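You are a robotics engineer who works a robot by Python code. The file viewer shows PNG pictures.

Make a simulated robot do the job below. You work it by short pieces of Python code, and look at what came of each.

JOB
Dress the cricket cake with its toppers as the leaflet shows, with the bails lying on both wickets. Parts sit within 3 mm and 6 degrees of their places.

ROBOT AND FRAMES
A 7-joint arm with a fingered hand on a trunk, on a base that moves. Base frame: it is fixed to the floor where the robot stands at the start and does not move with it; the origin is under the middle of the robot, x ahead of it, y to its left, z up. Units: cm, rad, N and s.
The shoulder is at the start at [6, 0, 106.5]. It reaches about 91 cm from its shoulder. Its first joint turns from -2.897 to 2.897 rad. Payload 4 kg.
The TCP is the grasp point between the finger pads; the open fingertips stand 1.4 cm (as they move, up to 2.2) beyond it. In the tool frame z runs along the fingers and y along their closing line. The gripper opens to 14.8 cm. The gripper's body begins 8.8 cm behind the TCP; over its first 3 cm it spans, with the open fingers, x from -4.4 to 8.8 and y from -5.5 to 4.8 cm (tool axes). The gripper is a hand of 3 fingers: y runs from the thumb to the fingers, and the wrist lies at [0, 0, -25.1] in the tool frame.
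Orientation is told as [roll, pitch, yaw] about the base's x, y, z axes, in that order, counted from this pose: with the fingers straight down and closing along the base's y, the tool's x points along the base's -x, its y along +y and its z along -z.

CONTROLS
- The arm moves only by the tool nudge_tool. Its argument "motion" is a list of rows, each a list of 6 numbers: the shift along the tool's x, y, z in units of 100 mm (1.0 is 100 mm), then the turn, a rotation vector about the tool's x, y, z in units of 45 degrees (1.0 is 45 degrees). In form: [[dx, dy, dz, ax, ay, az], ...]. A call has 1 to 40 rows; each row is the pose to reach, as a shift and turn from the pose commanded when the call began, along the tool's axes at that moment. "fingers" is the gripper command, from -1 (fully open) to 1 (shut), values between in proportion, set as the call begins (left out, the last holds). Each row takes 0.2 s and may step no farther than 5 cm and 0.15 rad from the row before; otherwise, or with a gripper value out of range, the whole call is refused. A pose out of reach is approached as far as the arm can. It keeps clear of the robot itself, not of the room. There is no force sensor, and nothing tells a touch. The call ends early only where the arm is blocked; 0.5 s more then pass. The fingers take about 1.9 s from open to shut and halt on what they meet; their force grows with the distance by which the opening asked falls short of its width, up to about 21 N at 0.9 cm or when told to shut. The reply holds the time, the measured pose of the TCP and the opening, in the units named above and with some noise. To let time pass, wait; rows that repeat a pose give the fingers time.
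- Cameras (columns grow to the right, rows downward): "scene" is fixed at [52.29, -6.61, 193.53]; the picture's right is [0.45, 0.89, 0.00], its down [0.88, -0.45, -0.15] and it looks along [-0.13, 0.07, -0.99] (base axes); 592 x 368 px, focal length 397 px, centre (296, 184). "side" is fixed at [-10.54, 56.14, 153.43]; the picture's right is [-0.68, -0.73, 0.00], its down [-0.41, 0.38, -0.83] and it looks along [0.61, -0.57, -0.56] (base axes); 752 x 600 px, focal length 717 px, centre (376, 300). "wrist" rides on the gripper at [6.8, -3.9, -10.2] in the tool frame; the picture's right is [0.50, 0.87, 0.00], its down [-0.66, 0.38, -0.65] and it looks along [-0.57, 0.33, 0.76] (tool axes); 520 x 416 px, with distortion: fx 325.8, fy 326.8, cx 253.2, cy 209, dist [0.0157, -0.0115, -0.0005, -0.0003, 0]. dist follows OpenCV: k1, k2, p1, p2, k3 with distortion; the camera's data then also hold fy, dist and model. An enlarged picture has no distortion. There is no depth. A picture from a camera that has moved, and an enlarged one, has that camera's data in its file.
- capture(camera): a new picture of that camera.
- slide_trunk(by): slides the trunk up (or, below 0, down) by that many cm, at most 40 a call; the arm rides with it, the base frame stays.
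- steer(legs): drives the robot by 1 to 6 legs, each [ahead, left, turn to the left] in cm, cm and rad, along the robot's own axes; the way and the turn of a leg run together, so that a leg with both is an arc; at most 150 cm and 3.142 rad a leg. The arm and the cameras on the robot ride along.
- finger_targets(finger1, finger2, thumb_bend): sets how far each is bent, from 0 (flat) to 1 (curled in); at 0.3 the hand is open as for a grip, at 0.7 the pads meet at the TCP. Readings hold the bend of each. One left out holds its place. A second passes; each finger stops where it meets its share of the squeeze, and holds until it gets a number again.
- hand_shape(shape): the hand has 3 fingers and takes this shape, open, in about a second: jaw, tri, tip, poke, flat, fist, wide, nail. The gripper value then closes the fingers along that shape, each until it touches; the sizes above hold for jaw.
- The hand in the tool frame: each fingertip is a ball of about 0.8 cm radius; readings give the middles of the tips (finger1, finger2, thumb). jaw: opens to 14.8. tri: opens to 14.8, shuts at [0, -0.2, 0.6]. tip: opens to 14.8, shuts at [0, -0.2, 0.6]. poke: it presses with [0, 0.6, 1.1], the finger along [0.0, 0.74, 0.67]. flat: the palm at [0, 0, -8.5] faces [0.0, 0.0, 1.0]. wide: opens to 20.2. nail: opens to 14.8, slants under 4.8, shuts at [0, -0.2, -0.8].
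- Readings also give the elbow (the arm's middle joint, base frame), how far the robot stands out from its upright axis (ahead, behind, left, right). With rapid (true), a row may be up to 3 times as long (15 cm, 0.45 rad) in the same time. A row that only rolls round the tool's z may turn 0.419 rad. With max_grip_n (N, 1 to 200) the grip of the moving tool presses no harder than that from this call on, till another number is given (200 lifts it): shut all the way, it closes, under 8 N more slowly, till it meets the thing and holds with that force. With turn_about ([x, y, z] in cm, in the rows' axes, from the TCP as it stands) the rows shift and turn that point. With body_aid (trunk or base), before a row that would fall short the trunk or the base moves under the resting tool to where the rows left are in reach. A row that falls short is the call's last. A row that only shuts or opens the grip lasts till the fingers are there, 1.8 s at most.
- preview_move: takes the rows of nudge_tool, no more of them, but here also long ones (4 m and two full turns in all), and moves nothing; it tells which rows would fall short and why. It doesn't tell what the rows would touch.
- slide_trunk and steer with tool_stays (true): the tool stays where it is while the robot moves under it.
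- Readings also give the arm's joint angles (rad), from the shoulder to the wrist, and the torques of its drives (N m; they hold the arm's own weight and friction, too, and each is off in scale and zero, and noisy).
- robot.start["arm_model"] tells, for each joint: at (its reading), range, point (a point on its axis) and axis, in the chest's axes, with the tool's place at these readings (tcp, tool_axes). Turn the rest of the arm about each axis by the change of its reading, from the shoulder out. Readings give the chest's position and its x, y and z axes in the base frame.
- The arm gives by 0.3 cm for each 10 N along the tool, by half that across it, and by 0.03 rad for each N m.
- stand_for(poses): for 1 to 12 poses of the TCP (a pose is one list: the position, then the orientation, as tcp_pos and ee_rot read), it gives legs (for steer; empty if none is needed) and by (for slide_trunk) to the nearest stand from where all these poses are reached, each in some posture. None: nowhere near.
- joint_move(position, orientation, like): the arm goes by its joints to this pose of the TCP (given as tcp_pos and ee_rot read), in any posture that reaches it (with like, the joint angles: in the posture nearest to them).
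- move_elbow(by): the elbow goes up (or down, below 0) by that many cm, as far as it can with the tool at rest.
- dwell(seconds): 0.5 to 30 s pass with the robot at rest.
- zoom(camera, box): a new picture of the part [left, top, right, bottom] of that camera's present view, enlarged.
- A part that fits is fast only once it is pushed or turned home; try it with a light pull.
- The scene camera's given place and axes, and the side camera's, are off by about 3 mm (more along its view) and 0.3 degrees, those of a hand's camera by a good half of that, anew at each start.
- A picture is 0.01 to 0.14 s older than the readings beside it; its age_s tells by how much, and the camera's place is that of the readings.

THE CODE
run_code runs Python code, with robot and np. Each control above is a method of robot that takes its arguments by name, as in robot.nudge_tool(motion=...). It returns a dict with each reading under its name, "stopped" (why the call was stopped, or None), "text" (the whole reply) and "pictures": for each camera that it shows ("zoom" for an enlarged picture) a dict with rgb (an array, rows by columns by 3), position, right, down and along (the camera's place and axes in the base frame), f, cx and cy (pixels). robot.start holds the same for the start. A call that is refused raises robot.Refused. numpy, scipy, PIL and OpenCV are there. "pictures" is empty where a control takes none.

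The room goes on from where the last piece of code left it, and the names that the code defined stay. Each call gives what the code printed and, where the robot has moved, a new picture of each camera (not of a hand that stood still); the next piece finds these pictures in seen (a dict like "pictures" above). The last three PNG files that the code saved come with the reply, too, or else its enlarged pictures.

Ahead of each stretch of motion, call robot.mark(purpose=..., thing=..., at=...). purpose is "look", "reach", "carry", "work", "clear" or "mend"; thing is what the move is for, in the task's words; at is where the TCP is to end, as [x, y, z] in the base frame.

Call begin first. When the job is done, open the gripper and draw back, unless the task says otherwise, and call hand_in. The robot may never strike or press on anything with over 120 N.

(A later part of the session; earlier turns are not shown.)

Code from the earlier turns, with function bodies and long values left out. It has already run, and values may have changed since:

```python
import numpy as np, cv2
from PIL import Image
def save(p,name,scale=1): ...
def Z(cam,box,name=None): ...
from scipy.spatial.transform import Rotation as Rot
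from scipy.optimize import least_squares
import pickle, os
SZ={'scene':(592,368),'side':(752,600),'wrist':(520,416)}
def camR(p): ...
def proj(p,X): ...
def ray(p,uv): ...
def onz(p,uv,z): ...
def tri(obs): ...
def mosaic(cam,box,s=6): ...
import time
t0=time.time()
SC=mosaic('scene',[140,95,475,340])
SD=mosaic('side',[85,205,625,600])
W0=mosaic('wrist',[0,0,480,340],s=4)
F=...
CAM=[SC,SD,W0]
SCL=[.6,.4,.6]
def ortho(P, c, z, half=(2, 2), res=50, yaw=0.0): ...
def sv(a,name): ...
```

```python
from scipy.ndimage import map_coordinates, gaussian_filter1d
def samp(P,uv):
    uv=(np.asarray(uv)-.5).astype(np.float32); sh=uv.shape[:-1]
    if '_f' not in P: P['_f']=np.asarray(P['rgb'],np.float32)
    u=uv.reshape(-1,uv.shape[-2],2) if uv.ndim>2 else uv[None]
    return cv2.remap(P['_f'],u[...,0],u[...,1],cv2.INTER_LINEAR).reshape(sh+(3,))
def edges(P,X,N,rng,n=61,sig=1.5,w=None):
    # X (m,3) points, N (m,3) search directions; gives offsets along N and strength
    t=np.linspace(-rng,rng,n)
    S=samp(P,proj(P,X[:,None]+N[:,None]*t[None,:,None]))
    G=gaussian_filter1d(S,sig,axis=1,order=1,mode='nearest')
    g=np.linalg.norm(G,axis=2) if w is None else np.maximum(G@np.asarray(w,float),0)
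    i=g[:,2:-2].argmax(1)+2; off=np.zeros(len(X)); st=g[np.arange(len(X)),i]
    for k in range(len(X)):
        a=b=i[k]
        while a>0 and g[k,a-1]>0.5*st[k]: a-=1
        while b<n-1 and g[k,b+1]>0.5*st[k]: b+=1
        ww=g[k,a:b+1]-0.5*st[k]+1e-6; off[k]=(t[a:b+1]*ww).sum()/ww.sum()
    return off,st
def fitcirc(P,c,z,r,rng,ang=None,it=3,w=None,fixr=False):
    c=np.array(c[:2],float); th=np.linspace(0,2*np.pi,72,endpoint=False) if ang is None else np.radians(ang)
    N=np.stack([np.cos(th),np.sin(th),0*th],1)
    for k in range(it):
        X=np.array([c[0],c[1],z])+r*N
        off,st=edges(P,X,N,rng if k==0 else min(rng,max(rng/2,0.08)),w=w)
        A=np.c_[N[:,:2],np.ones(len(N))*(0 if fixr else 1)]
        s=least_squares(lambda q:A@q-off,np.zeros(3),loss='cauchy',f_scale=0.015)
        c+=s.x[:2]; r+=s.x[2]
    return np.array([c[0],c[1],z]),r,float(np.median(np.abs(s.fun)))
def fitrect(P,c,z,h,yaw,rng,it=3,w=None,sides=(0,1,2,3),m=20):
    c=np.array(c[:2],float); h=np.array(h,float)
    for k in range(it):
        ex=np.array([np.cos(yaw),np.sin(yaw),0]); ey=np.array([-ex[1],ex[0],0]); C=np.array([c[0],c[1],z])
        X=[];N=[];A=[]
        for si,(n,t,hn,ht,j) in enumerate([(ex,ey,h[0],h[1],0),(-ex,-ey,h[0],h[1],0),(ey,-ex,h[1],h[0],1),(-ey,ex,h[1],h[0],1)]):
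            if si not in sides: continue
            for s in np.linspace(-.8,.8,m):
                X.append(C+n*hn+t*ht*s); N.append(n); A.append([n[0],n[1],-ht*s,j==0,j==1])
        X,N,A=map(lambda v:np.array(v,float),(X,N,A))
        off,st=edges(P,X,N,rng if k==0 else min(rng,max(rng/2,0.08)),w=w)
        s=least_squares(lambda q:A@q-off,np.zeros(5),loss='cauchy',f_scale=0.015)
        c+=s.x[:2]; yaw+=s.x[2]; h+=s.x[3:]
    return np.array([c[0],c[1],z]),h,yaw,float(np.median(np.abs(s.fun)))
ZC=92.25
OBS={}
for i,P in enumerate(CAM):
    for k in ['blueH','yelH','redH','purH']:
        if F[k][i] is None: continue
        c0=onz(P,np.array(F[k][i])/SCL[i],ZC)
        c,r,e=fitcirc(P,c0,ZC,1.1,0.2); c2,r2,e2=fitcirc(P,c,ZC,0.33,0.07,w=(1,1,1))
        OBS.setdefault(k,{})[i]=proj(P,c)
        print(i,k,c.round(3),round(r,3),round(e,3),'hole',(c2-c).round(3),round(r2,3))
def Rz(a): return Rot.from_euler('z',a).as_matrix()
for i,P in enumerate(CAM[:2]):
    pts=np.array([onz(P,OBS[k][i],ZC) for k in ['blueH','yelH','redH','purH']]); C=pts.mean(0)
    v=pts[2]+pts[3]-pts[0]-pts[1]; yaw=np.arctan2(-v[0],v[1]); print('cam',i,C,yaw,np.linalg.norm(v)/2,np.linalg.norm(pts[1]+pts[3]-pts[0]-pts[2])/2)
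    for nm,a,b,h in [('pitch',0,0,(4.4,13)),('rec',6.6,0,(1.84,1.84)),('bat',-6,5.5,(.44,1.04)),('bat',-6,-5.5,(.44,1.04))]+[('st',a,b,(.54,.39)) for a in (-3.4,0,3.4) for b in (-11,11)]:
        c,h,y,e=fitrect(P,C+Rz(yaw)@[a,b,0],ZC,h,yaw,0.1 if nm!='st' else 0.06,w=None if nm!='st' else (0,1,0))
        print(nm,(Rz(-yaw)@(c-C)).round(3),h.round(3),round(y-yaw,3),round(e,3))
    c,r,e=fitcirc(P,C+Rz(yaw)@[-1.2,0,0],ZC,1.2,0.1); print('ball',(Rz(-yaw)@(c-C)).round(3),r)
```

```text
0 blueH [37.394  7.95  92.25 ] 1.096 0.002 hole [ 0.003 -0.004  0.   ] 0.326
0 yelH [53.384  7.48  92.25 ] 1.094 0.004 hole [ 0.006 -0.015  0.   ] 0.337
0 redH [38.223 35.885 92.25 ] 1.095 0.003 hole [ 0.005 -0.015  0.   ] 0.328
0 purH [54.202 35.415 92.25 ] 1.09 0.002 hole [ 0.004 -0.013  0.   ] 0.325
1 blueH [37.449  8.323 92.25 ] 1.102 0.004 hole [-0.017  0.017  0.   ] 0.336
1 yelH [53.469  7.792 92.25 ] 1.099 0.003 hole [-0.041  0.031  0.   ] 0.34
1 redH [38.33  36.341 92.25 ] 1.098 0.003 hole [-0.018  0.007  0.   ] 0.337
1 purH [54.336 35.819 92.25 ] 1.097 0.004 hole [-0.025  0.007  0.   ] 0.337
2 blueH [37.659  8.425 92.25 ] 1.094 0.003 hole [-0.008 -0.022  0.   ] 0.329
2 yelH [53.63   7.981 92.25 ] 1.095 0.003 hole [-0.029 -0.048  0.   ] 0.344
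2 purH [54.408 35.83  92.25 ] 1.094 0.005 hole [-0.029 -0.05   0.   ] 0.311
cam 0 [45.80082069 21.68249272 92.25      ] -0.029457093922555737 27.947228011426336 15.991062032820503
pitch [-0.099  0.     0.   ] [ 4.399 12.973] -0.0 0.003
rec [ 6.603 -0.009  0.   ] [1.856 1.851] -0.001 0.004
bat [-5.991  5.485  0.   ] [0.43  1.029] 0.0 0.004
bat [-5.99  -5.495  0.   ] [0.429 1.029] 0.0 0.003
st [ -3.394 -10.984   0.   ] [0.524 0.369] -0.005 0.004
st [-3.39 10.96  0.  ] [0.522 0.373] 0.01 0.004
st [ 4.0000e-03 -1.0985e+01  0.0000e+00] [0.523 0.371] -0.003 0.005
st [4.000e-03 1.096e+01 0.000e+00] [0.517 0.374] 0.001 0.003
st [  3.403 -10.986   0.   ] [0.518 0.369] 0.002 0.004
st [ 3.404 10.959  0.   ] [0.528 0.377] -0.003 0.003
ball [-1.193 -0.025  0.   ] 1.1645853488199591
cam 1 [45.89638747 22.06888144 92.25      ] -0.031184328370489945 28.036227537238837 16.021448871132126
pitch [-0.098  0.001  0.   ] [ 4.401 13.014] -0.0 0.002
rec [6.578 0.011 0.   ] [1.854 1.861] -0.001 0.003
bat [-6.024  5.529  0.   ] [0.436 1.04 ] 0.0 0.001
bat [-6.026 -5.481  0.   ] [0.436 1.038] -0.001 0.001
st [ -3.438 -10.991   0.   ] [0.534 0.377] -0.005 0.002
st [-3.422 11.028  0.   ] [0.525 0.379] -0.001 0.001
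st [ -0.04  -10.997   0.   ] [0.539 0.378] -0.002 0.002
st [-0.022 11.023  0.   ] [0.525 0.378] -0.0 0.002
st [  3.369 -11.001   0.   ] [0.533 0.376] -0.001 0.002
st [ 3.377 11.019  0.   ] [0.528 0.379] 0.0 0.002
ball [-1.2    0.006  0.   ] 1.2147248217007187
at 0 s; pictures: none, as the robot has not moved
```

```python
np.set_printoptions(suppress=True,linewidth=160)
def crop(P,X,half=150,s=3,marks=()):
    uv=proj(P,X); l,t=uv[0]-half,uv[1]-half
    M=np.array([[s,0,-(l-.5)*s-.5],[0,s,-(t-.5)*s-.5]])
    im=cv2.warpAffine(np.asarray(P['rgb']),M,(int(2*half*s),int(2*half*s)),flags=cv2.INTER_CUBIC)
    for m in marks:
        q=(proj(P,np.atleast_2d(m))-[l,t])*s-.5
        for p in q: cv2.circle(im,(int(p[0]*16),int(p[1]*16)),12,(0,255,255),-1,cv2.LINE_AA,4)
    return im
def circ(c,r,n=24):
    th=np.linspace(0,2*np.pi,n,endpoint=False); return np.asarray(c)+r*np.stack([np.cos(th),np.sin(th),0*th],1)
def rect(c,h,yaw,n=5):
    s=np.linspace(-1,1,n); q=[(a,b,0) for a in s for b in (-1,1)]+[(a,b,0) for b in s for a in (-1,1)]
    return np.asarray(c)+(np.array(q)*[h[0],h[1],0])@Rz(yaw).T
ims=[]
for k,z,r,rng in [('lidtop',91.42,.72,.15),('cuprim',92.98,2.08,.15),('plinthH',90.24,.45,.12)]:
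    row=[]
    for i,P in enumerate(CAM):
        if F[k][i] is None: row.append(np.zeros((360,360,3),np.uint8)); continue
        c0=onz(P,np.array(F[k][i])/SCL[i],z); c,rr,e=fitcirc(P,c0,z,r,rng); OBS.setdefault(k,{})[i]=proj(P,c)
        print(k,i,c.round(3),round(rr,3),round(e,3))
        hf=[72,150,110][i]
        row.append(crop(P,c,hf,180/hf,[circ(c,rr)])[:360,:360])
    ims.append(np.hstack(row))
sv(np.vstack(ims),'a.png')
for i,P in enumerate(CAM[:2]):
    pts=np.array([onz(P,np.array(F[k][i])/SCL[i],88.25) for k in ['bc1','bc2','bc4']])
    C=(pts[1]+pts[2])/2
    print(pts, fitrect(P,C,88.25,(13.5,17),0,0.3,m=40))
sv(ortho(SC,(47.7,-20.2),88.25,(14.5,18),34)[0],'b.png');sv(ortho(SD,(47.7,-20.2),88.25,(14.5,18),34)[0],'c.png')
```

```text
lidtop 0 [ 44.064 -16.105  91.42 ] 0.653 0.008
lidtop 1 [ 43.993 -15.702  91.42 ] 0.652 0.003
lidtop 2 [ 44.268 -15.569  91.42 ] 0.649 0.002
cuprim 0 [ 44.123 -23.005  92.98 ] 2.003 0.004
cuprim 1 [ 43.983 -22.537  92.98 ] 1.999 0.005
cuprim 2 [ 44.281 -22.432  92.98 ] 1.987 0.003
plinthH 0 [ 42.916 -30.121  90.24 ] 0.447 0.005
plinthH 1 [ 43.081 -30.019  90.24 ] 0.435 0.008
[[ 34.06446369  -3.45751105  88.25      ]
 [ 61.02333155  -3.44674818  88.25      ]
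 [ 34.13759505 -37.33564246  88.25      ]] (array([ 47.59217833, -20.36344122,  88.25      ]), array([13.51904914, 17.03670633]), np.float64(0.001395949604079124), 0.006431136126414896)
[[ 34.3050802   -3.00829517  88.25      ]
 [ 61.13290082  -3.10546003  88.25      ]
 [ 34.2703386  -37.16732287  88.25      ]] (array([ 47.76878829, -20.20810433,  88.25      ]), array([13.55123487, 17.07314163]), np.float64(-0.0011070403075320186), 0.00546983097571032)
at 0 s; pictures: a.png, b.png, c.png
```

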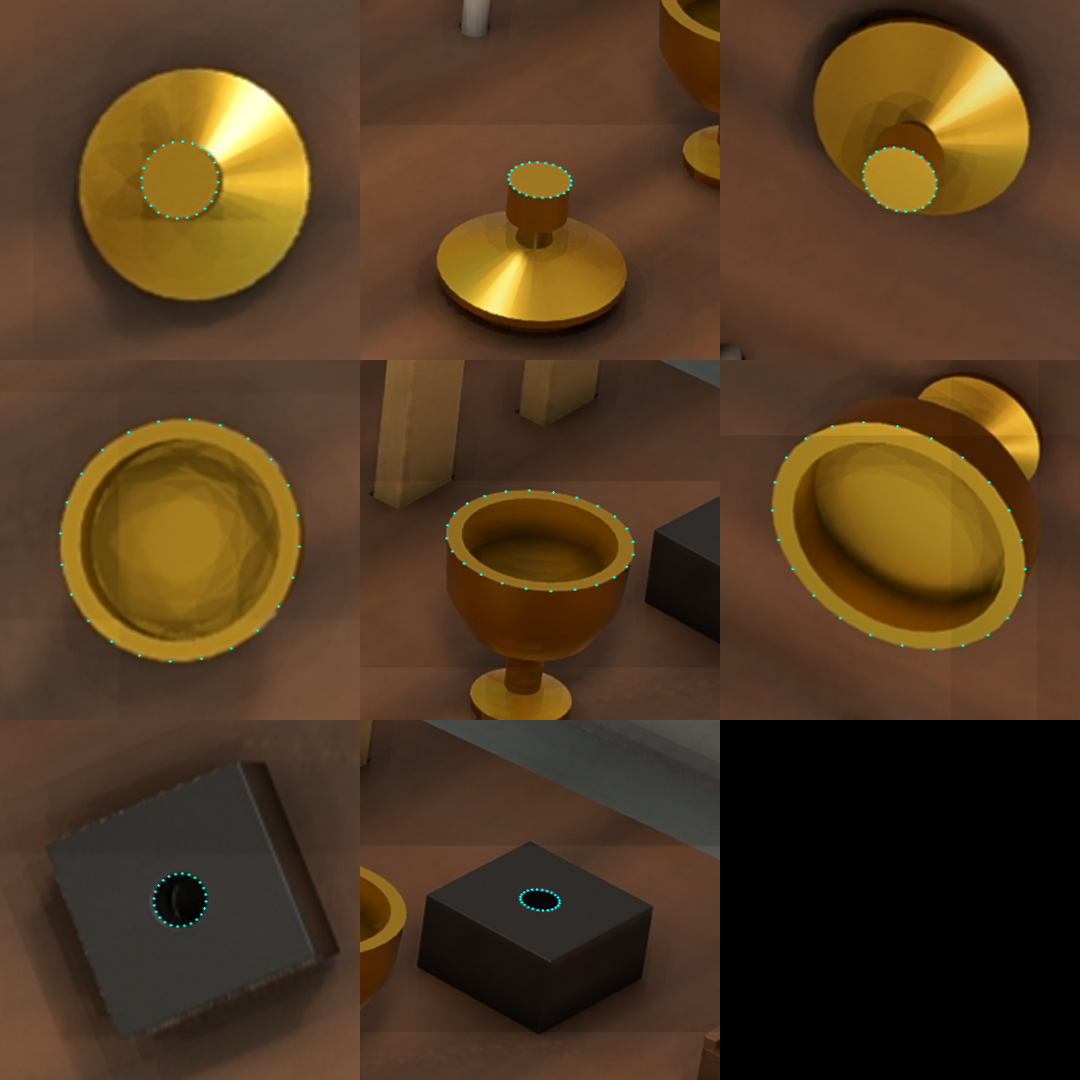

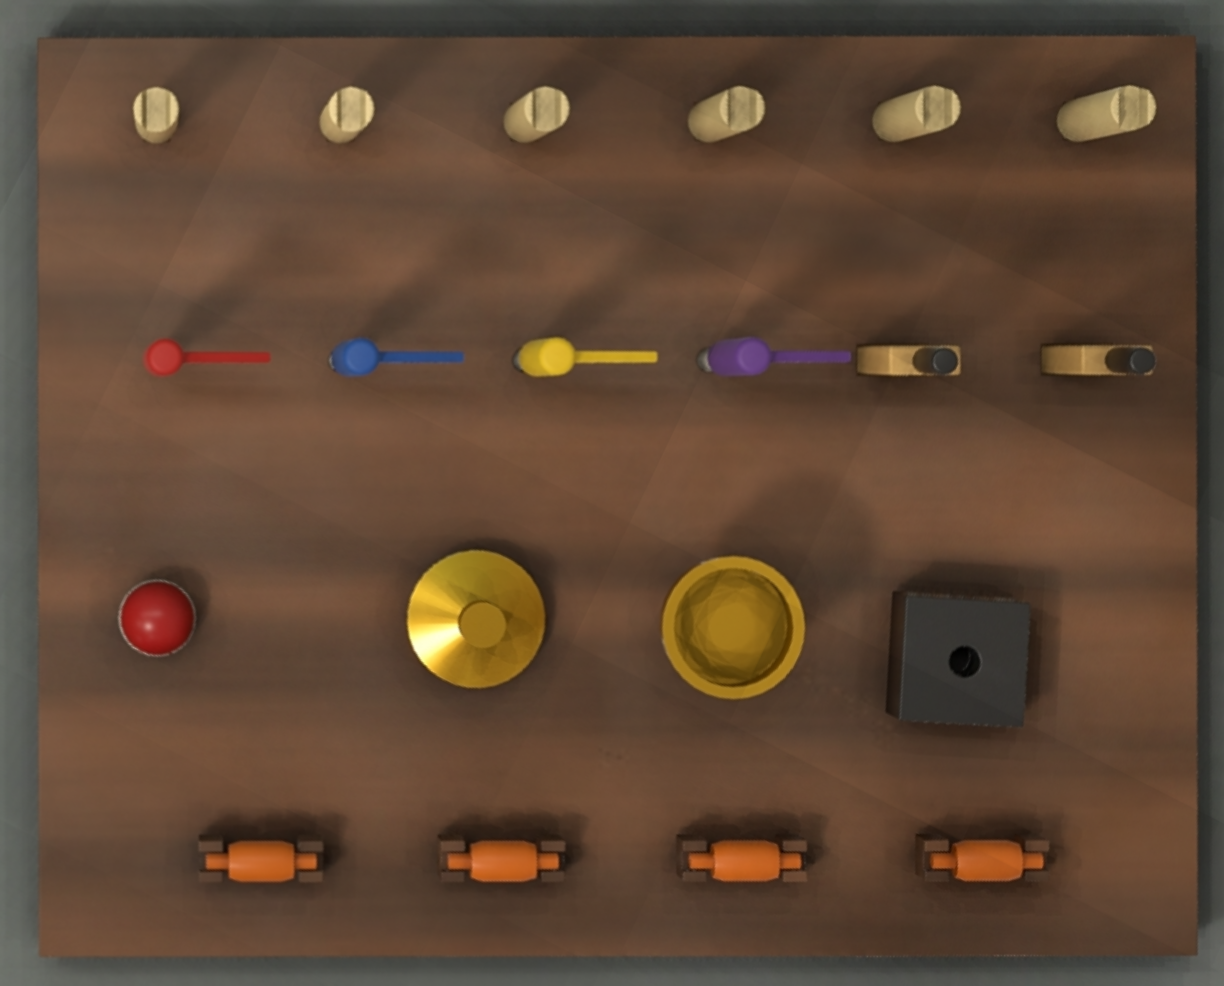

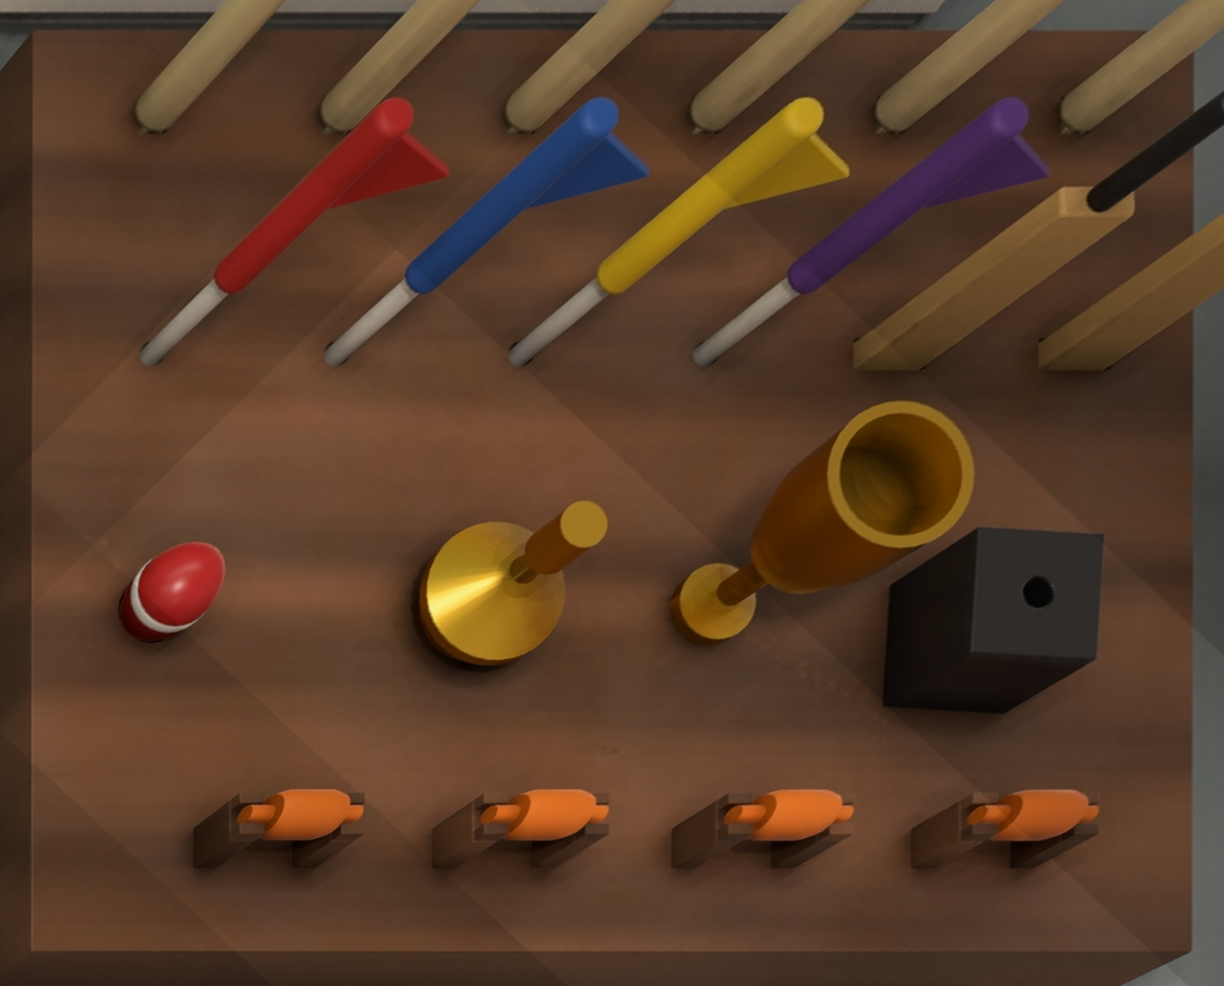

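```python
for i in range(3):
    r=robot.capture(camera='wrist'); print({k:v for k,v in r.items() if k not in('pictures','text')}, r['pictures']['wrist']['position'])
print(r['text'])
poses=[[58.7,-33.8,93.5,0,0,0],[58.7,-33.8,104,0,0,0],[54.3,35.7,105,0,0,0],[54.3,35.7,97,0,0,0],[37.2,-9.5,89.7,0,0,-1.57],[44.1,-6.5,89.4,0,0,0.5],[37.4,8.2,97,0,0,-1.05],[51.7,-22.9,94,0,0,-3.14]]
r=robot.stand_for(poses=poses); print(r['text'])
```

```text
{'stopped': None, 'taken': ''} [ 22.89 -16.93 125.7 ]
{'stopped': None, 'taken': ''} [ 22.89 -16.93 125.7 ]
{'stopped': None, 'taken': ''} [ 22.89 -16.93 125.7 ]
taken
legs: [[15.0, 0.0, 0.0]]
by: -10.0
at 0 s; pictures: scene, wrist, side
```

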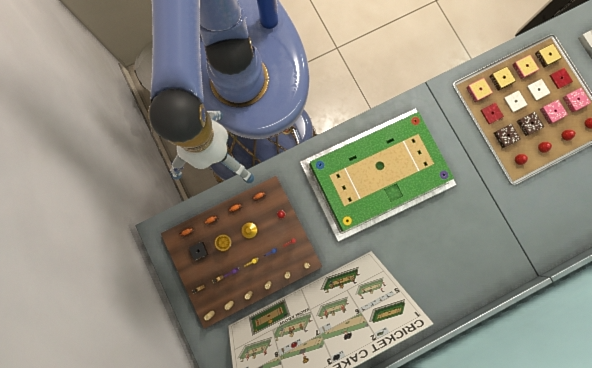

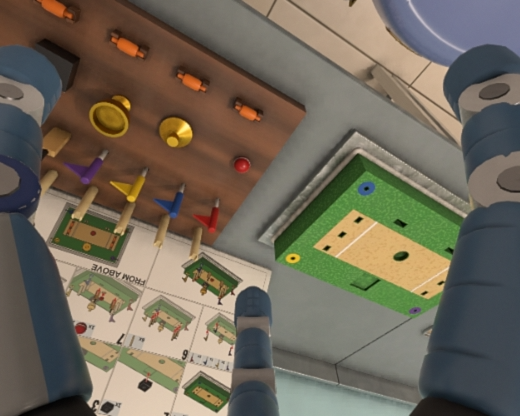

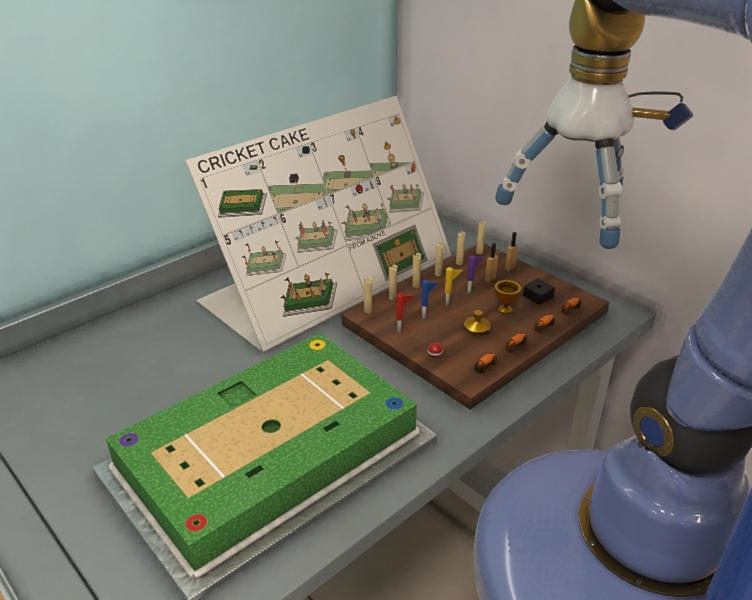

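```python
R0=np.diag([-1.,1.,-1.])
def toolR(rpy): return Rot.from_euler('xyz',rpy).as_matrix()@R0
def Ry(yaw): return Rz(yaw)@R0
CMD={'p':np.array([29.57,-13.12,115.48]),'R':Ry(0.0)}
def rows_for(poses,base=None):
    b=base or CMD; out=[]
    for p,R in poses:
        out.append(list(b['R'].T@(np.asarray(p)-b['p'])/10)+list(Rot.from_matrix(b['R'].T@R).as_rotvec()/(np.pi/4)))
    return [[float(x) for x in r] for r in out]
for p in poses+[[58.7,-28.4,93.5,0,0,0],[58.7,-28.4,101,0,0,0],[58.7,-23,101,0,0,0],[58.7,-33.8,98,0,0,0],[54.3,35.7,101,0,0,0],[51.7,-33.8,103,0,0,0]]:
    mid=((np.array(p[:3])+CMD['p'])/2,Ry(p[5]/2))
    r=robot.preview_move(motion=rows_for([mid,(p[:3],Ry(p[5]))])); print(p,r['text'])
```

```text
[58.7, -33.8, 93.5, 0, 0, 0] every row is in reach
fingertips at the last pose, as now bent (base frame): [[51.7, -29.6, 92.9], [65.9, -29.6, 92.9], [58.8, -41.9, 92.9]]
[58.7, -33.8, 104, 0, 0, 0] every row is in reach
fingertips at the last pose, as now bent (base frame): [[51.7, -29.6, 103.4], [65.9, -29.6, 103.4], [58.8, -41.9, 103.4]]
[54.3, 35.7, 105, 0, 0, 0] every row is in reach
fingertips at the last pose, as now bent (base frame): [[47.3, 39.9, 104.4], [61.5, 39.9, 104.4], [54.4, 27.6, 104.4]]
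[54.3, 35.7, 97, 0, 0, 0] every row is in reach
fingertips at the last pose, as now bent (base frame): [[47.3, 39.9, 96.4], [61.5, 39.9, 96.4], [54.4, 27.6, 96.4]]
[37.2, -9.5, 89.7, 0, 0, -1.57] every row is in reach
fingertips at the last pose, as now bent (base frame): [[41.4, -2.3, 89.1], [41.4, -16.5, 89.1], [29.1, -9.5, 89.1]]
[44.1, -6.5, 89.4, 0, 0, 0.5] every row is in reach
fingertips at the last pose, as now bent (base frame): [[36.0, -6.3, 88.8], [48.4, 0.6, 88.8], [48.1, -13.6, 88.8]]
[37.4, 8.2, 97, 0, 0, -1.05] every row is in reach
fingertips at the last pose, as now bent (base frame): [[37.5, 16.5, 96.4], [44.6, 4.1, 96.4], [30.4, 4.2, 96.4]]
[51.7, -22.9, 94, 0, 0, -3.14] every row is in reach
fingertips at the last pose, as now bent (base frame): [[58.9, -26.9, 93.4], [44.7, -27.0, 93.4], [51.8, -14.6, 93.4]]
[58.7, -28.4, 93.5, 0, 0, 0] every row is in reach
fingertips at the last pose, as now bent (base frame): [[51.7, -24.2, 92.9], [65.9, -24.2, 92.9], [58.8, -36.5, 92.9]]
[58.7, -28.4, 101, 0, 0, 0] every row is in reach
fingertips at the last pose, as now bent (base frame): [[51.7, -24.2, 100.4], [65.9, -24.2, 100.4], [58.8, -36.5, 100.4]]
[58.7, -23, 101, 0, 0, 0] every row is in reach
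fingertips at the last pose, as now bent (base frame): [[51.7, -18.8, 100.4], [65.9, -18.8, 100.4], [58.8, -31.1, 100.4]]
[58.7, -33.8, 98, 0, 0, 0] every row is in reach
fingertips at the last pose, as now bent (base frame): [[51.7, -29.6, 97.4], [65.9, -29.6, 97.4], [58.8, -41.9, 97.4]]
[54.3, 35.7, 101, 0, 0, 0] every row is in reach
fingertips at the last pose, as now bent (base frame): [[47.3, 39.9, 100.4], [61.5, 39.9, 100.4], [54.4, 27.6, 100.4]]
[51.7, -33.8, 103, 0, 0, 0] every row is in reach
fingertips at the last pose, as now bent (base frame): [[44.7, -29.6, 102.4], [58.9, -29.6, 102.4], [51.8, -41.9, 102.4]]
at 0 s; pictures: scene, wrist, side
```

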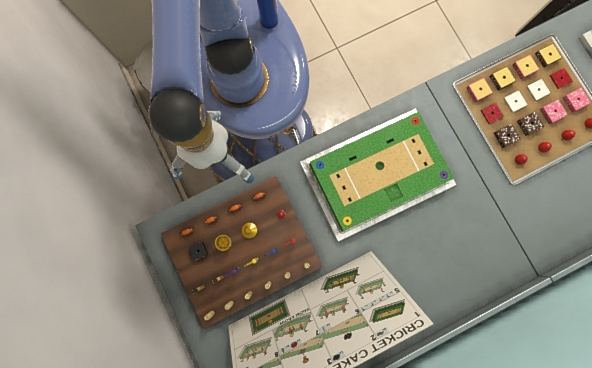

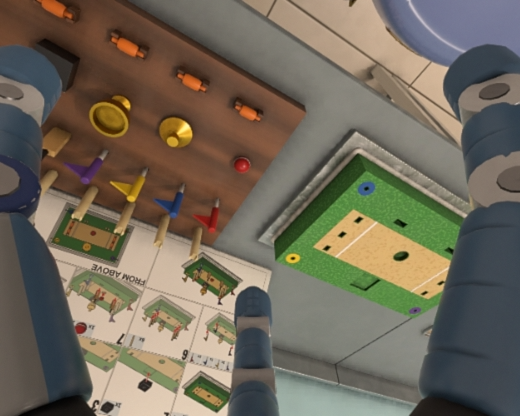

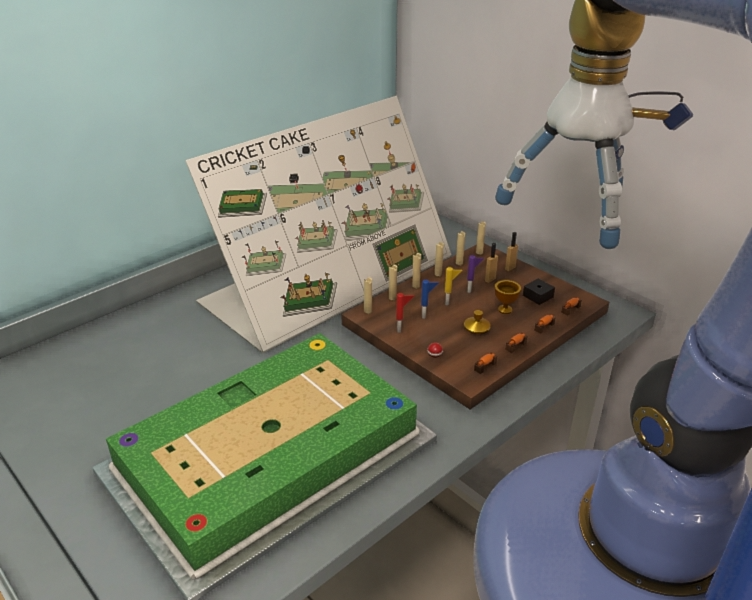

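```python
CK={'blueH':(-8,-14),'yelH':(8,-14),'redH':(-8,14),'purH':(8,14),'pc1':(-4.5,-13),'pc2':(4.3,-13),'pc3':(4.3,13),'pc4':(-4.5,13)}
BK={'bc1':(-13.5,17),'bc2':(13.5,17),'bc3':(13.5,-17),'bc4':(-13.5,-17)}
def fitline(P,A,B,rng,m=30,w=None):
    A,B=np.array(A,float),np.array(B,float); s=np.linspace(0,1,m)
    for k in range(2):
        d=(B-A)/np.linalg.norm(B-A); n=np.array([-d[1],d[0],0]); X=A+(B-A)*s[:,None]
        off,st=edges(P,X,np.tile(n,(m,1)),rng if k==0 else max(rng/3,.08),w=w)
        q=least_squares(lambda q:q[0]*(1-s)+q[1]*s-off,np.full(2,np.median(off)),loss='cauchy',f_scale=.01)
        A=A+n*q.x[0]; B=B+n*q.x[1]
    return A,B,float(np.median(np.abs(q.fun)))
def isect(l1,l2):
    t=np.linalg.solve(np.c_[(l1[1]-l1[0])[:2],-(l2[1]-l2[0])[:2]],(l2[0]-l1[0])[:2]); return l1[0]+t[0]*(l1[1]-l1[0])
def corner(P,c,d1,d2,rng=.3,L=(.4,4)):
    c=np.array(c,float); d1=np.array(d1,float); d2=np.array(d2,float)
    l1=fitline(P,c+d1*L[0],c+d1*L[1],rng); l2=fitline(P,c+d2*L[0],c+d2*L[1],rng)
    return isect(l1,l2),max(l1[2],l2[2])
for i,P in enumerate(CAM):
    for k in ['pc1','pc2','pc3','pc4']:
        if F[k][i] is None: continue
        c=onz(P,np.array(F[k][i])/SCL[i],ZC); a,b=CK[k]
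        c,e=corner(P,c,Rz(-.03)@[-np.sign(a),0,0],Rz(-.03)@[0,-np.sign(b),0],.12,(.3,3.5) if (i,k)!=(2,'pc3') else (.3,1.5)); OBS.setdefault(k,{})[i]=proj(P,c); print(i,k,c.round(3),round(e,3))
    for k in BK:
        a,b=BK[k]
        if i==2 and k!='bc1' or (i==1 and k=='bc3'): continue
        c=np.array([[47.6,-20.36],[47.77,-20.2],[47.8,-19.95]][i]+[88.25])+[a,b,0]
        c,e=corner(P,c,[-np.sign(a),0,0],[0,-np.sign(b),0],.25); OBS.setdefault(k,{})[i]=proj(P,c); print(i,k,c.round(3),round(e,3))
# views
def tool_from_read(r): return np.array(r['tcp_pos'],float),toolR(r['ee_rot'])
tp,tR=tool_from_read(robot.start)
print(tR.T@(W0['position']-tp), tR.T@camR(W0))
```

```text
0 pc1 [40.923  8.85  92.25 ] 0.004
0 pc2 [49.717  8.589 92.25 ] 0.004
0 pc3 [50.476 34.527 92.25 ] 0.003
0 pc4 [41.683 34.784 92.25 ] 0.004
0 bc1 [34.061 -3.343 88.25 ] 0.005
0 bc2 [61.069 -3.308 88.25 ] 0.006
0 bc3 [ 61.154 -37.369  88.25 ] 0.005
0 bc4 [ 34.094 -37.423  88.25 ] 0.004
1 pc1 [40.988  9.209 92.25 ] 0.002
1 pc2 [49.788  8.92  92.25 ] 0.002
1 pc3 [50.604 34.937 92.25 ] 0.003
1 pc4 [41.81  35.222 92.25 ] 0.003
1 bc1 [34.229 -3.112 88.25 ] 0.003
1 bc2 [61.32  -3.163 88.25 ] 0.004
1 bc4 [ 34.215 -37.256  88.25 ] 0.003
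2 pc1 [41.177  9.327 92.25 ] 0.003
2 pc2 [49.968  9.076 92.25 ] 0.002
2 pc3 [50.694 34.954 92.25 ] 0.005
2 bc1 [34.441 -2.765 88.25 ] 0.002
[  6.68        -3.7997781  -10.22380489] [[ 0.50018853 -0.65505643 -0.56631485]
 [ 0.86591604  0.37908051  0.32632403]
 [ 0.00091827 -0.65360465  0.75683559]]
at 0 s; pictures: none, as the robot has not moved
```

```python
def adj(P,q,local=True):
    Q=dict(P); R=camR(P); Q['position']=np.asarray(P['position'])+R@q[:3]; R2=R@Rot.from_rotvec(q[3:6]).as_matrix()
    Q['right'],Q['down'],Q['along']=R2.T; return Q
def meta(P): return {k:v for k,v in P.items() if k not in('rgb','_f')}
VIEWS=[dict(cam=c,P=meta(P),obs={k:o[i] for k,o in OBS.items() if i in o}) for i,(c,P) in enumerate(zip(['scene','side','wrist'],CAM))]
CAL={'scene':np.zeros(6),'side':np.zeros(6),'wrist':np.zeros(6),'cake':np.array([45.9,21.9,92.25,-.03]),'board':np.array([47.7,-20.2,88.25,0.])}
PTS={'lidtop':np.array([44.1,-15.8,91.4]),'cuprim':np.array([44.1,-22.7,93.]),'plinthH':np.array([43,-30,90.24])}
def cake(a,b,h=0,q=None):
    q=CAL['cake'] if q is None else q; return q[:3]+Rz(q[3])@np.array([a,b,h],float)
def board(a,b,h=0): return cake(a,b,h,CAL['board'])
def BA(sp=0.04,sr=0.001,verbose=True):
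    names=list(PTS); wv=[v for v in VIEWS if v['cam']=='wrist']
    x0=np.concatenate([CAL[k] for k in('scene','side','wrist','cake','board')]+[PTS[n] for n in names]+[v.get('q',np.zeros(6)) for v in wv])
    def unpack(x):
        C={'scene':x[:6],'side':x[6:12],'wrist':x[12:18],'cake':x[18:22],'board':x[22:26]}
        p={n:x[26+3*i:29+3*i] for i,n in enumerate(names)}; return C,p,x[26+3*len(names):].reshape(-1,6)
    def res(x,rep=False):
        C,p,Q=unpack(x); out=[]; j=0
        for vi,v in enumerate(VIEWS):
            P=adj(v['P'],C[v['cam']])
            if v['cam']=='wrist': P=adj(P,Q[j]); out.append(Q[j]/np.r_[[sp]*3,[sr]*3]); j+=1
            ks=list(v['obs'])
            X=np.array([cake(*CK[k],q=C['cake']) if k in CK else cake(*BK[k],q=C['board']) if k in BK else p[k] for k in ks])
            d=np.linalg.norm(X-P['position'],axis=1)
            e=(proj(P,X)-np.array([v['obs'][k] for k in ks]))*d[:,None]/P['f']
            if rep: print(vi,v['cam'],'rms cm',np.sqrt((e**2).mean()).round(4),'worst',ks[np.abs(e).max(1).argmax()],np.abs(e).max().round(3),Q[j-1].round(4) if v['cam']=='wrist' else '')
            out.append(e.ravel()/0.01)
        for k,s in(('scene',1),('side',1),('wrist',.55)): out.append(C[k]/(s*np.array([.22,.22,.35,.004,.004,.004])))
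        return np.concatenate(out)
    s=least_squares(res,x0,x_scale='jac'); C,p,Q=unpack(s.x); CAL.update(C); PTS.update(p)
    for v,q in zip(wv,Q): v['q']=q
    if verbose:
        res(s.x,True)
        for k in CAL: print(k,CAL[k].round(4))
        print({k:v.round(3) for k,v in PTS.items()})
        sd=np.sqrt(np.diag(np.linalg.inv(s.jac.T@s.jac))); print('sd wrist',sd[12:18].round(4),'cake',sd[18:22].round(3),'board',sd[22:26].round(3))
BA()
def cal(P,cam): return adj(P,CAL[cam])
```

```text
0 scene rms cm 0.005 worst bc2 0.016 
1 side rms cm 0.0035 worst bc4 0.008 
2 wrist rms cm 0.0047 worst bc1 0.011 [-0.0028 -0.0047 -0.0039  0.0001  0.0002  0.0003]
scene [ 0.1734 -0.0423  0.0427 -0.0001  0.0037  0.    ]
side [-0.0478 -0.0485  0.1142 -0.0011 -0.002  -0.001 ]
wrist [-0.0255 -0.0434 -0.0903  0.0004  0.0007  0.0012]
cake [46.0276 22.2274 92.1873 -0.0298]
board [ 47.8259 -19.8086  88.3322   0.0011]
{'lidtop': array([ 44.268, -15.606,  91.253]), 'cuprim': array([ 44.32 , -22.518,  92.754]), 'plinthH': array([ 43.146, -29.552,  90.343])}
sd wrist [0.102  0.1023 0.1382 0.0011 0.0013 0.0014] cake [0.12  0.112 0.129 0.002] board [0.122 0.114 0.129 0.002]
at 0 s; pictures: none, as the robot has not moved
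```

```python
NM=['scene','side','wrist']
def CC(): return [adj(cal(P,c),VIEWS[2]['q']) if c=='wrist' else cal(P,c) for P,c in zip(CAM,NM)]
for P in CAM: samp(P,np.zeros((2,2)))
C3=CC()
def cylsil(P,A,B,r,rng=.15,m=24,w=None,it=2):
    # silhouette of a cylinder from A to B; gives corrected A,B (moved across the view only), radius, residual
    A,B=np.array(A,float),np.array(B,float); s=np.linspace(0,1,m)
    for k in range(it):
        X=A+(B-A)*s[:,None]; n=np.cross(B-A,(A+B)/2-P['position']); n/=np.linalg.norm(n); N=np.tile(n,(m,1))
        g=rng if k==0 else max(rng/2,.07)
        o1,_=edges(P,X+r*n,N,g,w=w); o2,_=edges(P,X-r*n,-N,g,w=w)
        q=least_squares(lambda q:np.r_[q[0]*(1-s)+q[1]*s+q[2]-o1,-(q[0]*(1-s)+q[1]*s)+q[2]-o2],np.zeros(3),loss='cauchy',f_scale=.012)
        A=A+n*q.x[0]; B=B+n*q.x[1]; r+=q.x[2]
    return A,B,r,n,float(np.median(np.abs(q.fun)))
def sph(P,c,r,rng=.15,ang=None,w=None):
    c=np.array(c,float); th=np.linspace(0,2*np.pi,72,endpoint=False) if ang is None else np.radians(ang)
    for k in range(3):
        d=c-P['position']; d/=np.linalg.norm(d); e1=np.cross(d,[0,0,1.]); e1/=np.linalg.norm(e1); e2=np.cross(e1,d)
        N=np.cos(th)[:,None]*e1+np.sin(th)[:,None]*e2; off,_=edges(P,c+r*N,N,rng if k==0 else .08,w=w)
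        A=np.c_[np.cos(th),np.sin(th),np.ones(len(th))]; q=least_squares(lambda q:A@q-off,np.zeros(3),loss='cauchy',f_scale=.012)
        c=c+e1*q.x[0]+e2*q.x[1]; r+=q.x[2]
    return c,r,float(np.median(np.abs(q.fun)))
def toB(X): q=CAL['board']; return Rz(-q[3])@(np.asarray(X)-q[:3])
def toC(X): q=CAL['cake']; return Rz(-q[3])@(np.asarray(X)-q[:3])
for k in ['ball','b1','b2','b3','b4','rflag','pflag','s1','s6','bat1','bat2','lidtop','cuprim','plinthH']:
    X,r=tri([(C3[i],OBS[k][i] if k in OBS else np.array(F[k][i])/SCL[i]) for i in range(3) if F[k][i]]); print(k,toB(X).round(2),np.round(r,2))
X0=tri([(C3[i],np.array(F['ball'][i])/SCL[i]) for i in range(3)])[0]
o=[]
for P in C3:
    c,r,e=sph(P,X0,1.1); o.append((P,proj(P,c))); print('ball r',r,e)
print('ball',toB(tri(o)[0]))
print('plinth',[ (toB(c).round(3),h.round(3),round(y,4),e) for c,h,y,e in [fitrect(P,PTS['plinthH'],PTS['plinthH'][2],(1.8,1.8),-.05,.15) for P in C3[:2]]])
def axis_from(cams,A,B,r,**kw):
    M=[];a=[];b=[];rs=[]
    for P in cams:
        A2,B2,rr,n,e=cylsil(P,A,B,r,**kw); M.append(n[:2]); a.append(n@(A2-A)); b.append(n@(B2-B)); rs.append((round(rr,3),round(e,3)))
    da=np.linalg.lstsq(np.array(M),np.array(a),rcond=None)[0]; db=np.linalg.lstsq(np.array(M),np.array(b),rcond=None)[0]
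    return A+np.r_[da,0],B+np.r_[db,0],rs
for j,b in enumerate([13.6,8.16,2.72,-2.72]):
    A,B,rs=axis_from(C3[1:],board(4.05,b,.3),board(4.05,b,2.0),.3,rng=.2); print('flag pin',toB(A).round(3),toB(B).round(3),rs)
    A,B,rs=axis_from(C3[1:],board(4.05,b,2.6),board(4.05,b,4.2),.5,rng=.2); print('flag sleeve',toB(A).round(3),toB(B).round(3),rs)
for j,b in enumerate([13.6,8.16,2.72,-2.72,-8.16,-13.6]):
    A,B,r,n,e=cylsil(C3[1],board(10.8,b,.8),board(10.8,b,5),.65,rng=.2); print('stump',toB(A).round(3),toB(B).round(3),round(r,3))
```

```text
ball [-3.52 13.5   0.7 ] [0.   0.02 0.02]
b1 [-10.46  10.49   1.25] [0.05 0.01 0.04]
b2 [-10.5    3.52   1.32] [0.01 0.03 0.03]
b3 [-10.51  -3.46   1.36] [0.03 0.07 0.05]
b4 [-10.46 -10.58   1.33] [0.08 0.04 0.12]
rflag [ 4.09 13.26  6.4 ] [0.01 0.06 0.06]
pflag [ 4.1  -2.9   6.43] [0.03 0.07 0.05]
s1 [10.92 13.49  5.88] [0.04 0.09 0.07]
s6 [ 11.   -13.53   5.98] [0.09 0.09]
bat1 [ 3.98 -8.13  6.88] [0.07 0.07]
bat2 [  3.94 -13.51   6.91] [0.05 0.05]
lidtop [-3.55  4.21  2.92] [0.01 0.   0.  ]
cuprim [-3.51 -2.71  4.42] [0. 0. 0.]
plinthH [-4.69 -9.74  2.01] [0. 0.]
ball r 1.05850432114263 0.004351183673627194
ball r 1.0882828671097478 0.010285732813173316
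ball r 1.0506921582563067 0.010268893909315098
ball [-3.50185792 13.51694588  0.65290728]
plinth [(array([-4.713, -9.746,  2.011]), array([1.787, 1.795]), np.float64(-0.058), 0.00845230906464085), (array([-4.7  , -9.715,  2.011]), array([1.774, 1.783]), np.float64(-0.0584), 0.0021905285981318225)]
flag pin [ 3.924 13.568  0.3  ] [ 3.942 13.516  2.   ] [(np.float64(0.294), 0.004), (np.float64(0.163), 0.004)]
flag sleeve [ 3.946 13.511  2.6  ] [ 3.981 13.461  4.2  ] [(np.float64(0.506), 0.003), (np.float64(0.345), 0.004)]
flag pin [4.028 8.056 0.3  ] [4.057 7.992 2.   ] [(np.float64(0.295), 0.005), (np.float64(0.299), 0.005)]
flag sleeve [4.067 7.979 2.6  ] [4.099 7.929 4.2  ] [(np.float64(0.51), 0.002), (np.float64(0.51), 0.002)]
flag pin [4.028 2.648 0.3  ] [4.055 2.596 2.   ] [(np.float64(0.296), 0.004), (np.float64(0.301), 0.003)]
flag sleeve [4.06 2.58 2.6 ] [4.093 2.527 4.2  ] [(np.float64(0.518), 0.004), (np.float64(0.519), 0.005)]
flag pin [ 4.031 -2.76   0.3  ] [ 4.057 -2.813  2.   ] [(np.float64(0.297), 0.003), (np.float64(0.302), 0.003)]
flag sleeve [ 4.066 -2.826  2.6  ] [ 4.094 -2.876  4.2  ] [(np.float64(0.512), 0.002), (np.float64(0.51), 0.001)]
stump [10.842 13.647  0.8  ] [10.84  13.644  5.   ] 0.617
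stump [10.867  8.229  0.8  ] [10.87   8.231  5.   ] 0.623
stump [10.892  2.807  0.8  ] [10.893  2.808  5.   ] 0.622
stump [10.916 -2.618  0.8  ] [10.919 -2.616  5.   ] 0.619
stump [10.94  -8.046  0.8  ] [10.942 -8.043  5.   ] 0.619
stump [ 10.962 -13.475   0.8  ] [ 10.963 -13.474   5.   ] 0.617
at 0 s; pictures: none, as the robot has not moved
```

```python
z=Z('side',[470,60,720,260]); Pz=cal(z,'side')
im=np.asarray(z['rgb']).copy()
tp=np.array([29.65,-13.0,115.48])
for t in robot.start['fingertips']:
    X=tp+R0@np.array(t); uv=proj(Pz,X); rr=0.8*Pz['f']/np.linalg.norm(X-Pz['position'])
    cv2.circle(im,(int(uv[0]),int(uv[1])),int(rr),(255,0,0),1)
sv(im,'a.png')
z=Z('wrist',[180,260,330,380]); Pz=cal(z,'wrist'); im=np.asarray(z['rgb']).copy()
X=tp+R0@np.array(robot.start['fingertips'][1]); uv=proj(Pz,X); rr=0.8*Pz['f']/np.linalg.norm(X-Pz['position'])
cv2.circle(im,(int(uv[0]),int(uv[1])),int(rr),(255,0,0),1); sv(im,'b.png')
# leaflet corners
for a,b in [((833,563),(428,351)),((319,830),(880,128))]:
    print(tri([(C3[0],np.array(a)/.6),(C3[1],np.array(b)/.4)]))
p0=robot.start['pictures']
print(tri([(C3[0],np.array((1056,824))/.6),(cal(p0['side'],'side'),(186,160))]))
```

```text
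(array([63.69840275, 10.67354037, 86.67394539]), [0.04830346553247104, 0.04830346553247255])
(array([ 63.71173144, -31.45804491,  85.91910454]), [0.037445987298626485, 0.037445987298618255])
(array([ 78.7458048 ,  10.65487554, 112.68642577]), [0.04775925642743841, 0.047759256427423985])
at 0 s; pictures: a.png, b.png
```

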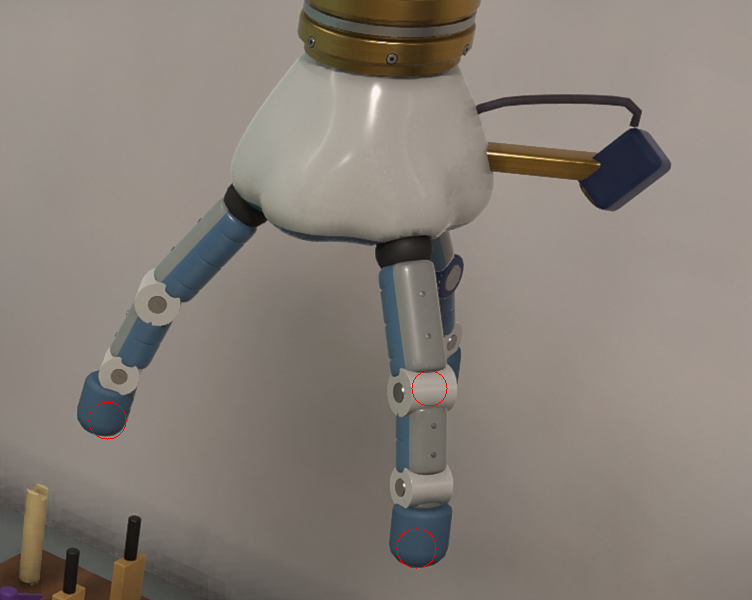

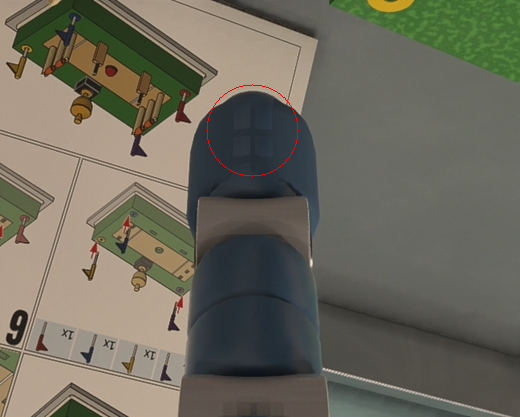

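```python
CMD={'p':np.array([29.65,-13.0,115.48]),'R':Ry(0.0),'o':np.zeros(3)}
LOG=[]
def grip(w): return float(np.clip(1-2*w/14.8,-1,1))
def plan(wps,v=18.,acc=35.,w=0.65,start=None):
    # wps: dicts p, yaw (or o=[roll,pitch,yaw]), r (corner radius), v (speed on the leg that ends there)
    s=start or CMD; Q=[np.r_[s['p'],s['o']]]; V=[]; RR=[]
    for k in wps:
        o=np.array(k['o'],float) if 'o' in k else np.r_[Q[-1][3:5],k.get('yaw',Q[-1][5])]
        Q.append(np.r_[k['p'],o]); V.append(k.get('v',v)); RR.append(k.get('r',0))
    pts=[Q[0]]; vl=[V[0]]
    for i in range(1,len(Q)):
        a,b=Q[i-1],Q[i]; L=np.linalg.norm((b-a)[:3])
        if i<len(Q)-1 and RR[i-1]>0:
            c=Q[i+1]; L2=np.linalg.norm((c-b)[:3]); f1=min(RR[i-1]/max(L,1e-6),.95); f1=min(f1,np.linalg.norm((b-pts[-1])[:3])/max(L,1e-6)); f2=min(RR[i-1]/max(L2,1e-6),.5 if i<len(Q)-2 else .95)
            e=b+(a-b)*f1; g=b+(c-b)*f2; p0=pts[-1]
            for t in np.linspace(0,1,60)[1:]: pts.append(p0+(e-p0)*t); vl.append(V[i-1])
            for t in np.linspace(0,1,60)[1:]: pts.append((1-t)**2*e+2*t*(1-t)*b+t*t*g); vl.append(V[i-1]*(1-t)+V[i]*t)
        else:
            p0=pts[-1]
            for t in np.linspace(0,1,80)[1:]: pts.append(p0+(b-p0)*t); vl.append(V[i-1])
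    pts=np.array(pts); d=np.diff(pts,axis=0); dl=np.linalg.norm(d[:,:3],axis=1); dr=np.linalg.norm(d[:,3:],axis=1)
    ds=np.maximum(np.hypot(dl,dr*10),1e-9); vm=np.minimum(np.array(vl[1:])*ds/np.maximum(dl,1e-12),w*ds/np.maximum(dr,1e-12)); vm=np.minimum(vm,30)
    u=np.r_[0,np.minimum(vm[:-1],vm[1:]),0]
    for i in range(1,len(u)): u[i]=min(u[i],np.sqrt(u[i-1]**2+2*acc*ds[i-1]))
    for i in range(len(u)-2,-1,-1): u[i]=min(u[i],np.sqrt(u[i+1]**2+2*acc*ds[i]))
    T=np.r_[0,np.cumsum(2*ds/np.maximum(u[:-1]+u[1:],1e-6))]; n=max(1,int(np.ceil(T[-1]/.2)))
    tt=np.linspace(0,T[-1],n+1)[1:]
    return np.stack([np.interp(tt,T,pts[:,j]) for j in range(6)],1)
def show(r):
    print({k:r.get(k) for k in('stopped','clock','tcp_pos','ee_rot','finger_gap','bend','fingertips')}); print('  q',r.get('joint angles'),'tau',r.get('joint torques'),'chest',r.get('chest position'))
    print('  cmd',CMD['p'].round(3),CMD['o'].round(4))
def run(S,fingers=None,quiet=False,**kw):
    global LAST
    assert len(S)<=40,len(S)
    rows=rows_for([(q[:3],toolR(q[3:])) for q in S])
    if fingers is not None: kw['fingers']=fingers
    r=robot.nudge_tool(motion=rows,**kw)
    CMD.update(p=S[-1][:3].copy(),o=S[-1][3:].copy(),R=toolR(S[-1][3:])); LAST=r
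    LOG.append(dict(cmd=S[-1].copy(),r={k:v for k,v in r.items() if k!='pictures'},w=meta(r['pictures']['wrist']) if 'wrist' in r.get('pictures',{}) else None))
    if not quiet: show(r)
    if r['stopped']: print('STOPPED',r['text'])
    return r
def go(wps,fingers=None,v=18.,acc=35.,w=.65,**kw): return run(plan(wps,v,acc,w),fingers,**kw)
def hold(fingers,n=1,**kw): return run(np.tile(np.r_[CMD['p'],CMD['o']],(n,1)),fingers,**kw)
def mark(purpose,thing,at): robot.mark(purpose=purpose,thing=thing,at=[float(x) for x in at])
pl=board(-4.705,-9.73,2.0); print(pl)
mark('reach','trophy plinth',[pl[0],pl[1],90.45])
r=go([dict(p=[pl[0],pl[1],101],yaw=-.057,r=5),dict(p=[pl[0],pl[1],94.0],v=10)],fingers=grip(6.2))
print(r['text']); print(r['pictures'].keys(), meta(r['pictures']['wrist']))
```

```text
[ 43.13111694 -29.54359302  90.33217293]
{'stopped': None, 'clock': 3.0, 'tcp_pos': [43.18, -29.47, 93.98], 'ee_rot': [0.003, 0.001, -0.052], 'finger_gap': 6.18, 'bend': [0.53, 0.53, 0.53], 'fingertips': [[3.3, 1.89, 0.62], [-3.34, 1.86, 0.59], [0.04, -3.83, 0.58]]}
  q [0.459, 0.499, -0.283, 1.695, 0.166, 0.972, -2.321] tau [0.02, -15.56, -1.71, -6.92, 0.0, -0.14, 0.0] chest [-0.08, -0.08, 106.43]
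  cmd [ 43.131 -29.544  94.   ] [ 0.     0.    -0.057]
clock: 3.0
tcp_pos: [43.18, -29.47, 93.98]
ee_rot: [0.003, 0.001, -0.052]
finger_gap: 6.18
shape: jaw
bend: [0.53, 0.53, 0.53]
fingertips: [[3.3, 1.89, 0.62], [-3.34, 1.86, 0.59], [0.04, -3.83, 0.58]]
joint angles: [0.459, 0.499, -0.283, 1.695, 0.166, 0.972, -2.321]
joint torques: [0.02, -15.56, -1.71, -6.92, 0.0, -0.14, 0.0]
elbow: [22.63, -9.32, 134.43]
joints allow a turn about the tool's z of: [5.934, -1.571]
trunk travel left (down, up): [-50.0, 9.0]
robot x, y, heading: [0.07, -0.01, -0.001]
stands out: [50.2, 28.5, 32.4, 37.2]
chest position: [-0.08, -0.08, 106.43]
chest axes: [[1.0, 0.0, -0.0001], [0.0, 1.0, 0.0], [0.0001, 0.0, 1.0]]
Traceback (most recent call last):
  File "code17", line 50, in <module>
    print(r['text']); print(r['pictures'].keys(), meta(r['pictures']['wrist']))
                                                       ~~~~~~~~~~~~~^^^^^^^^^
KeyError: 'wrist'
at 3 s; pictures: scene, wrist, side
```

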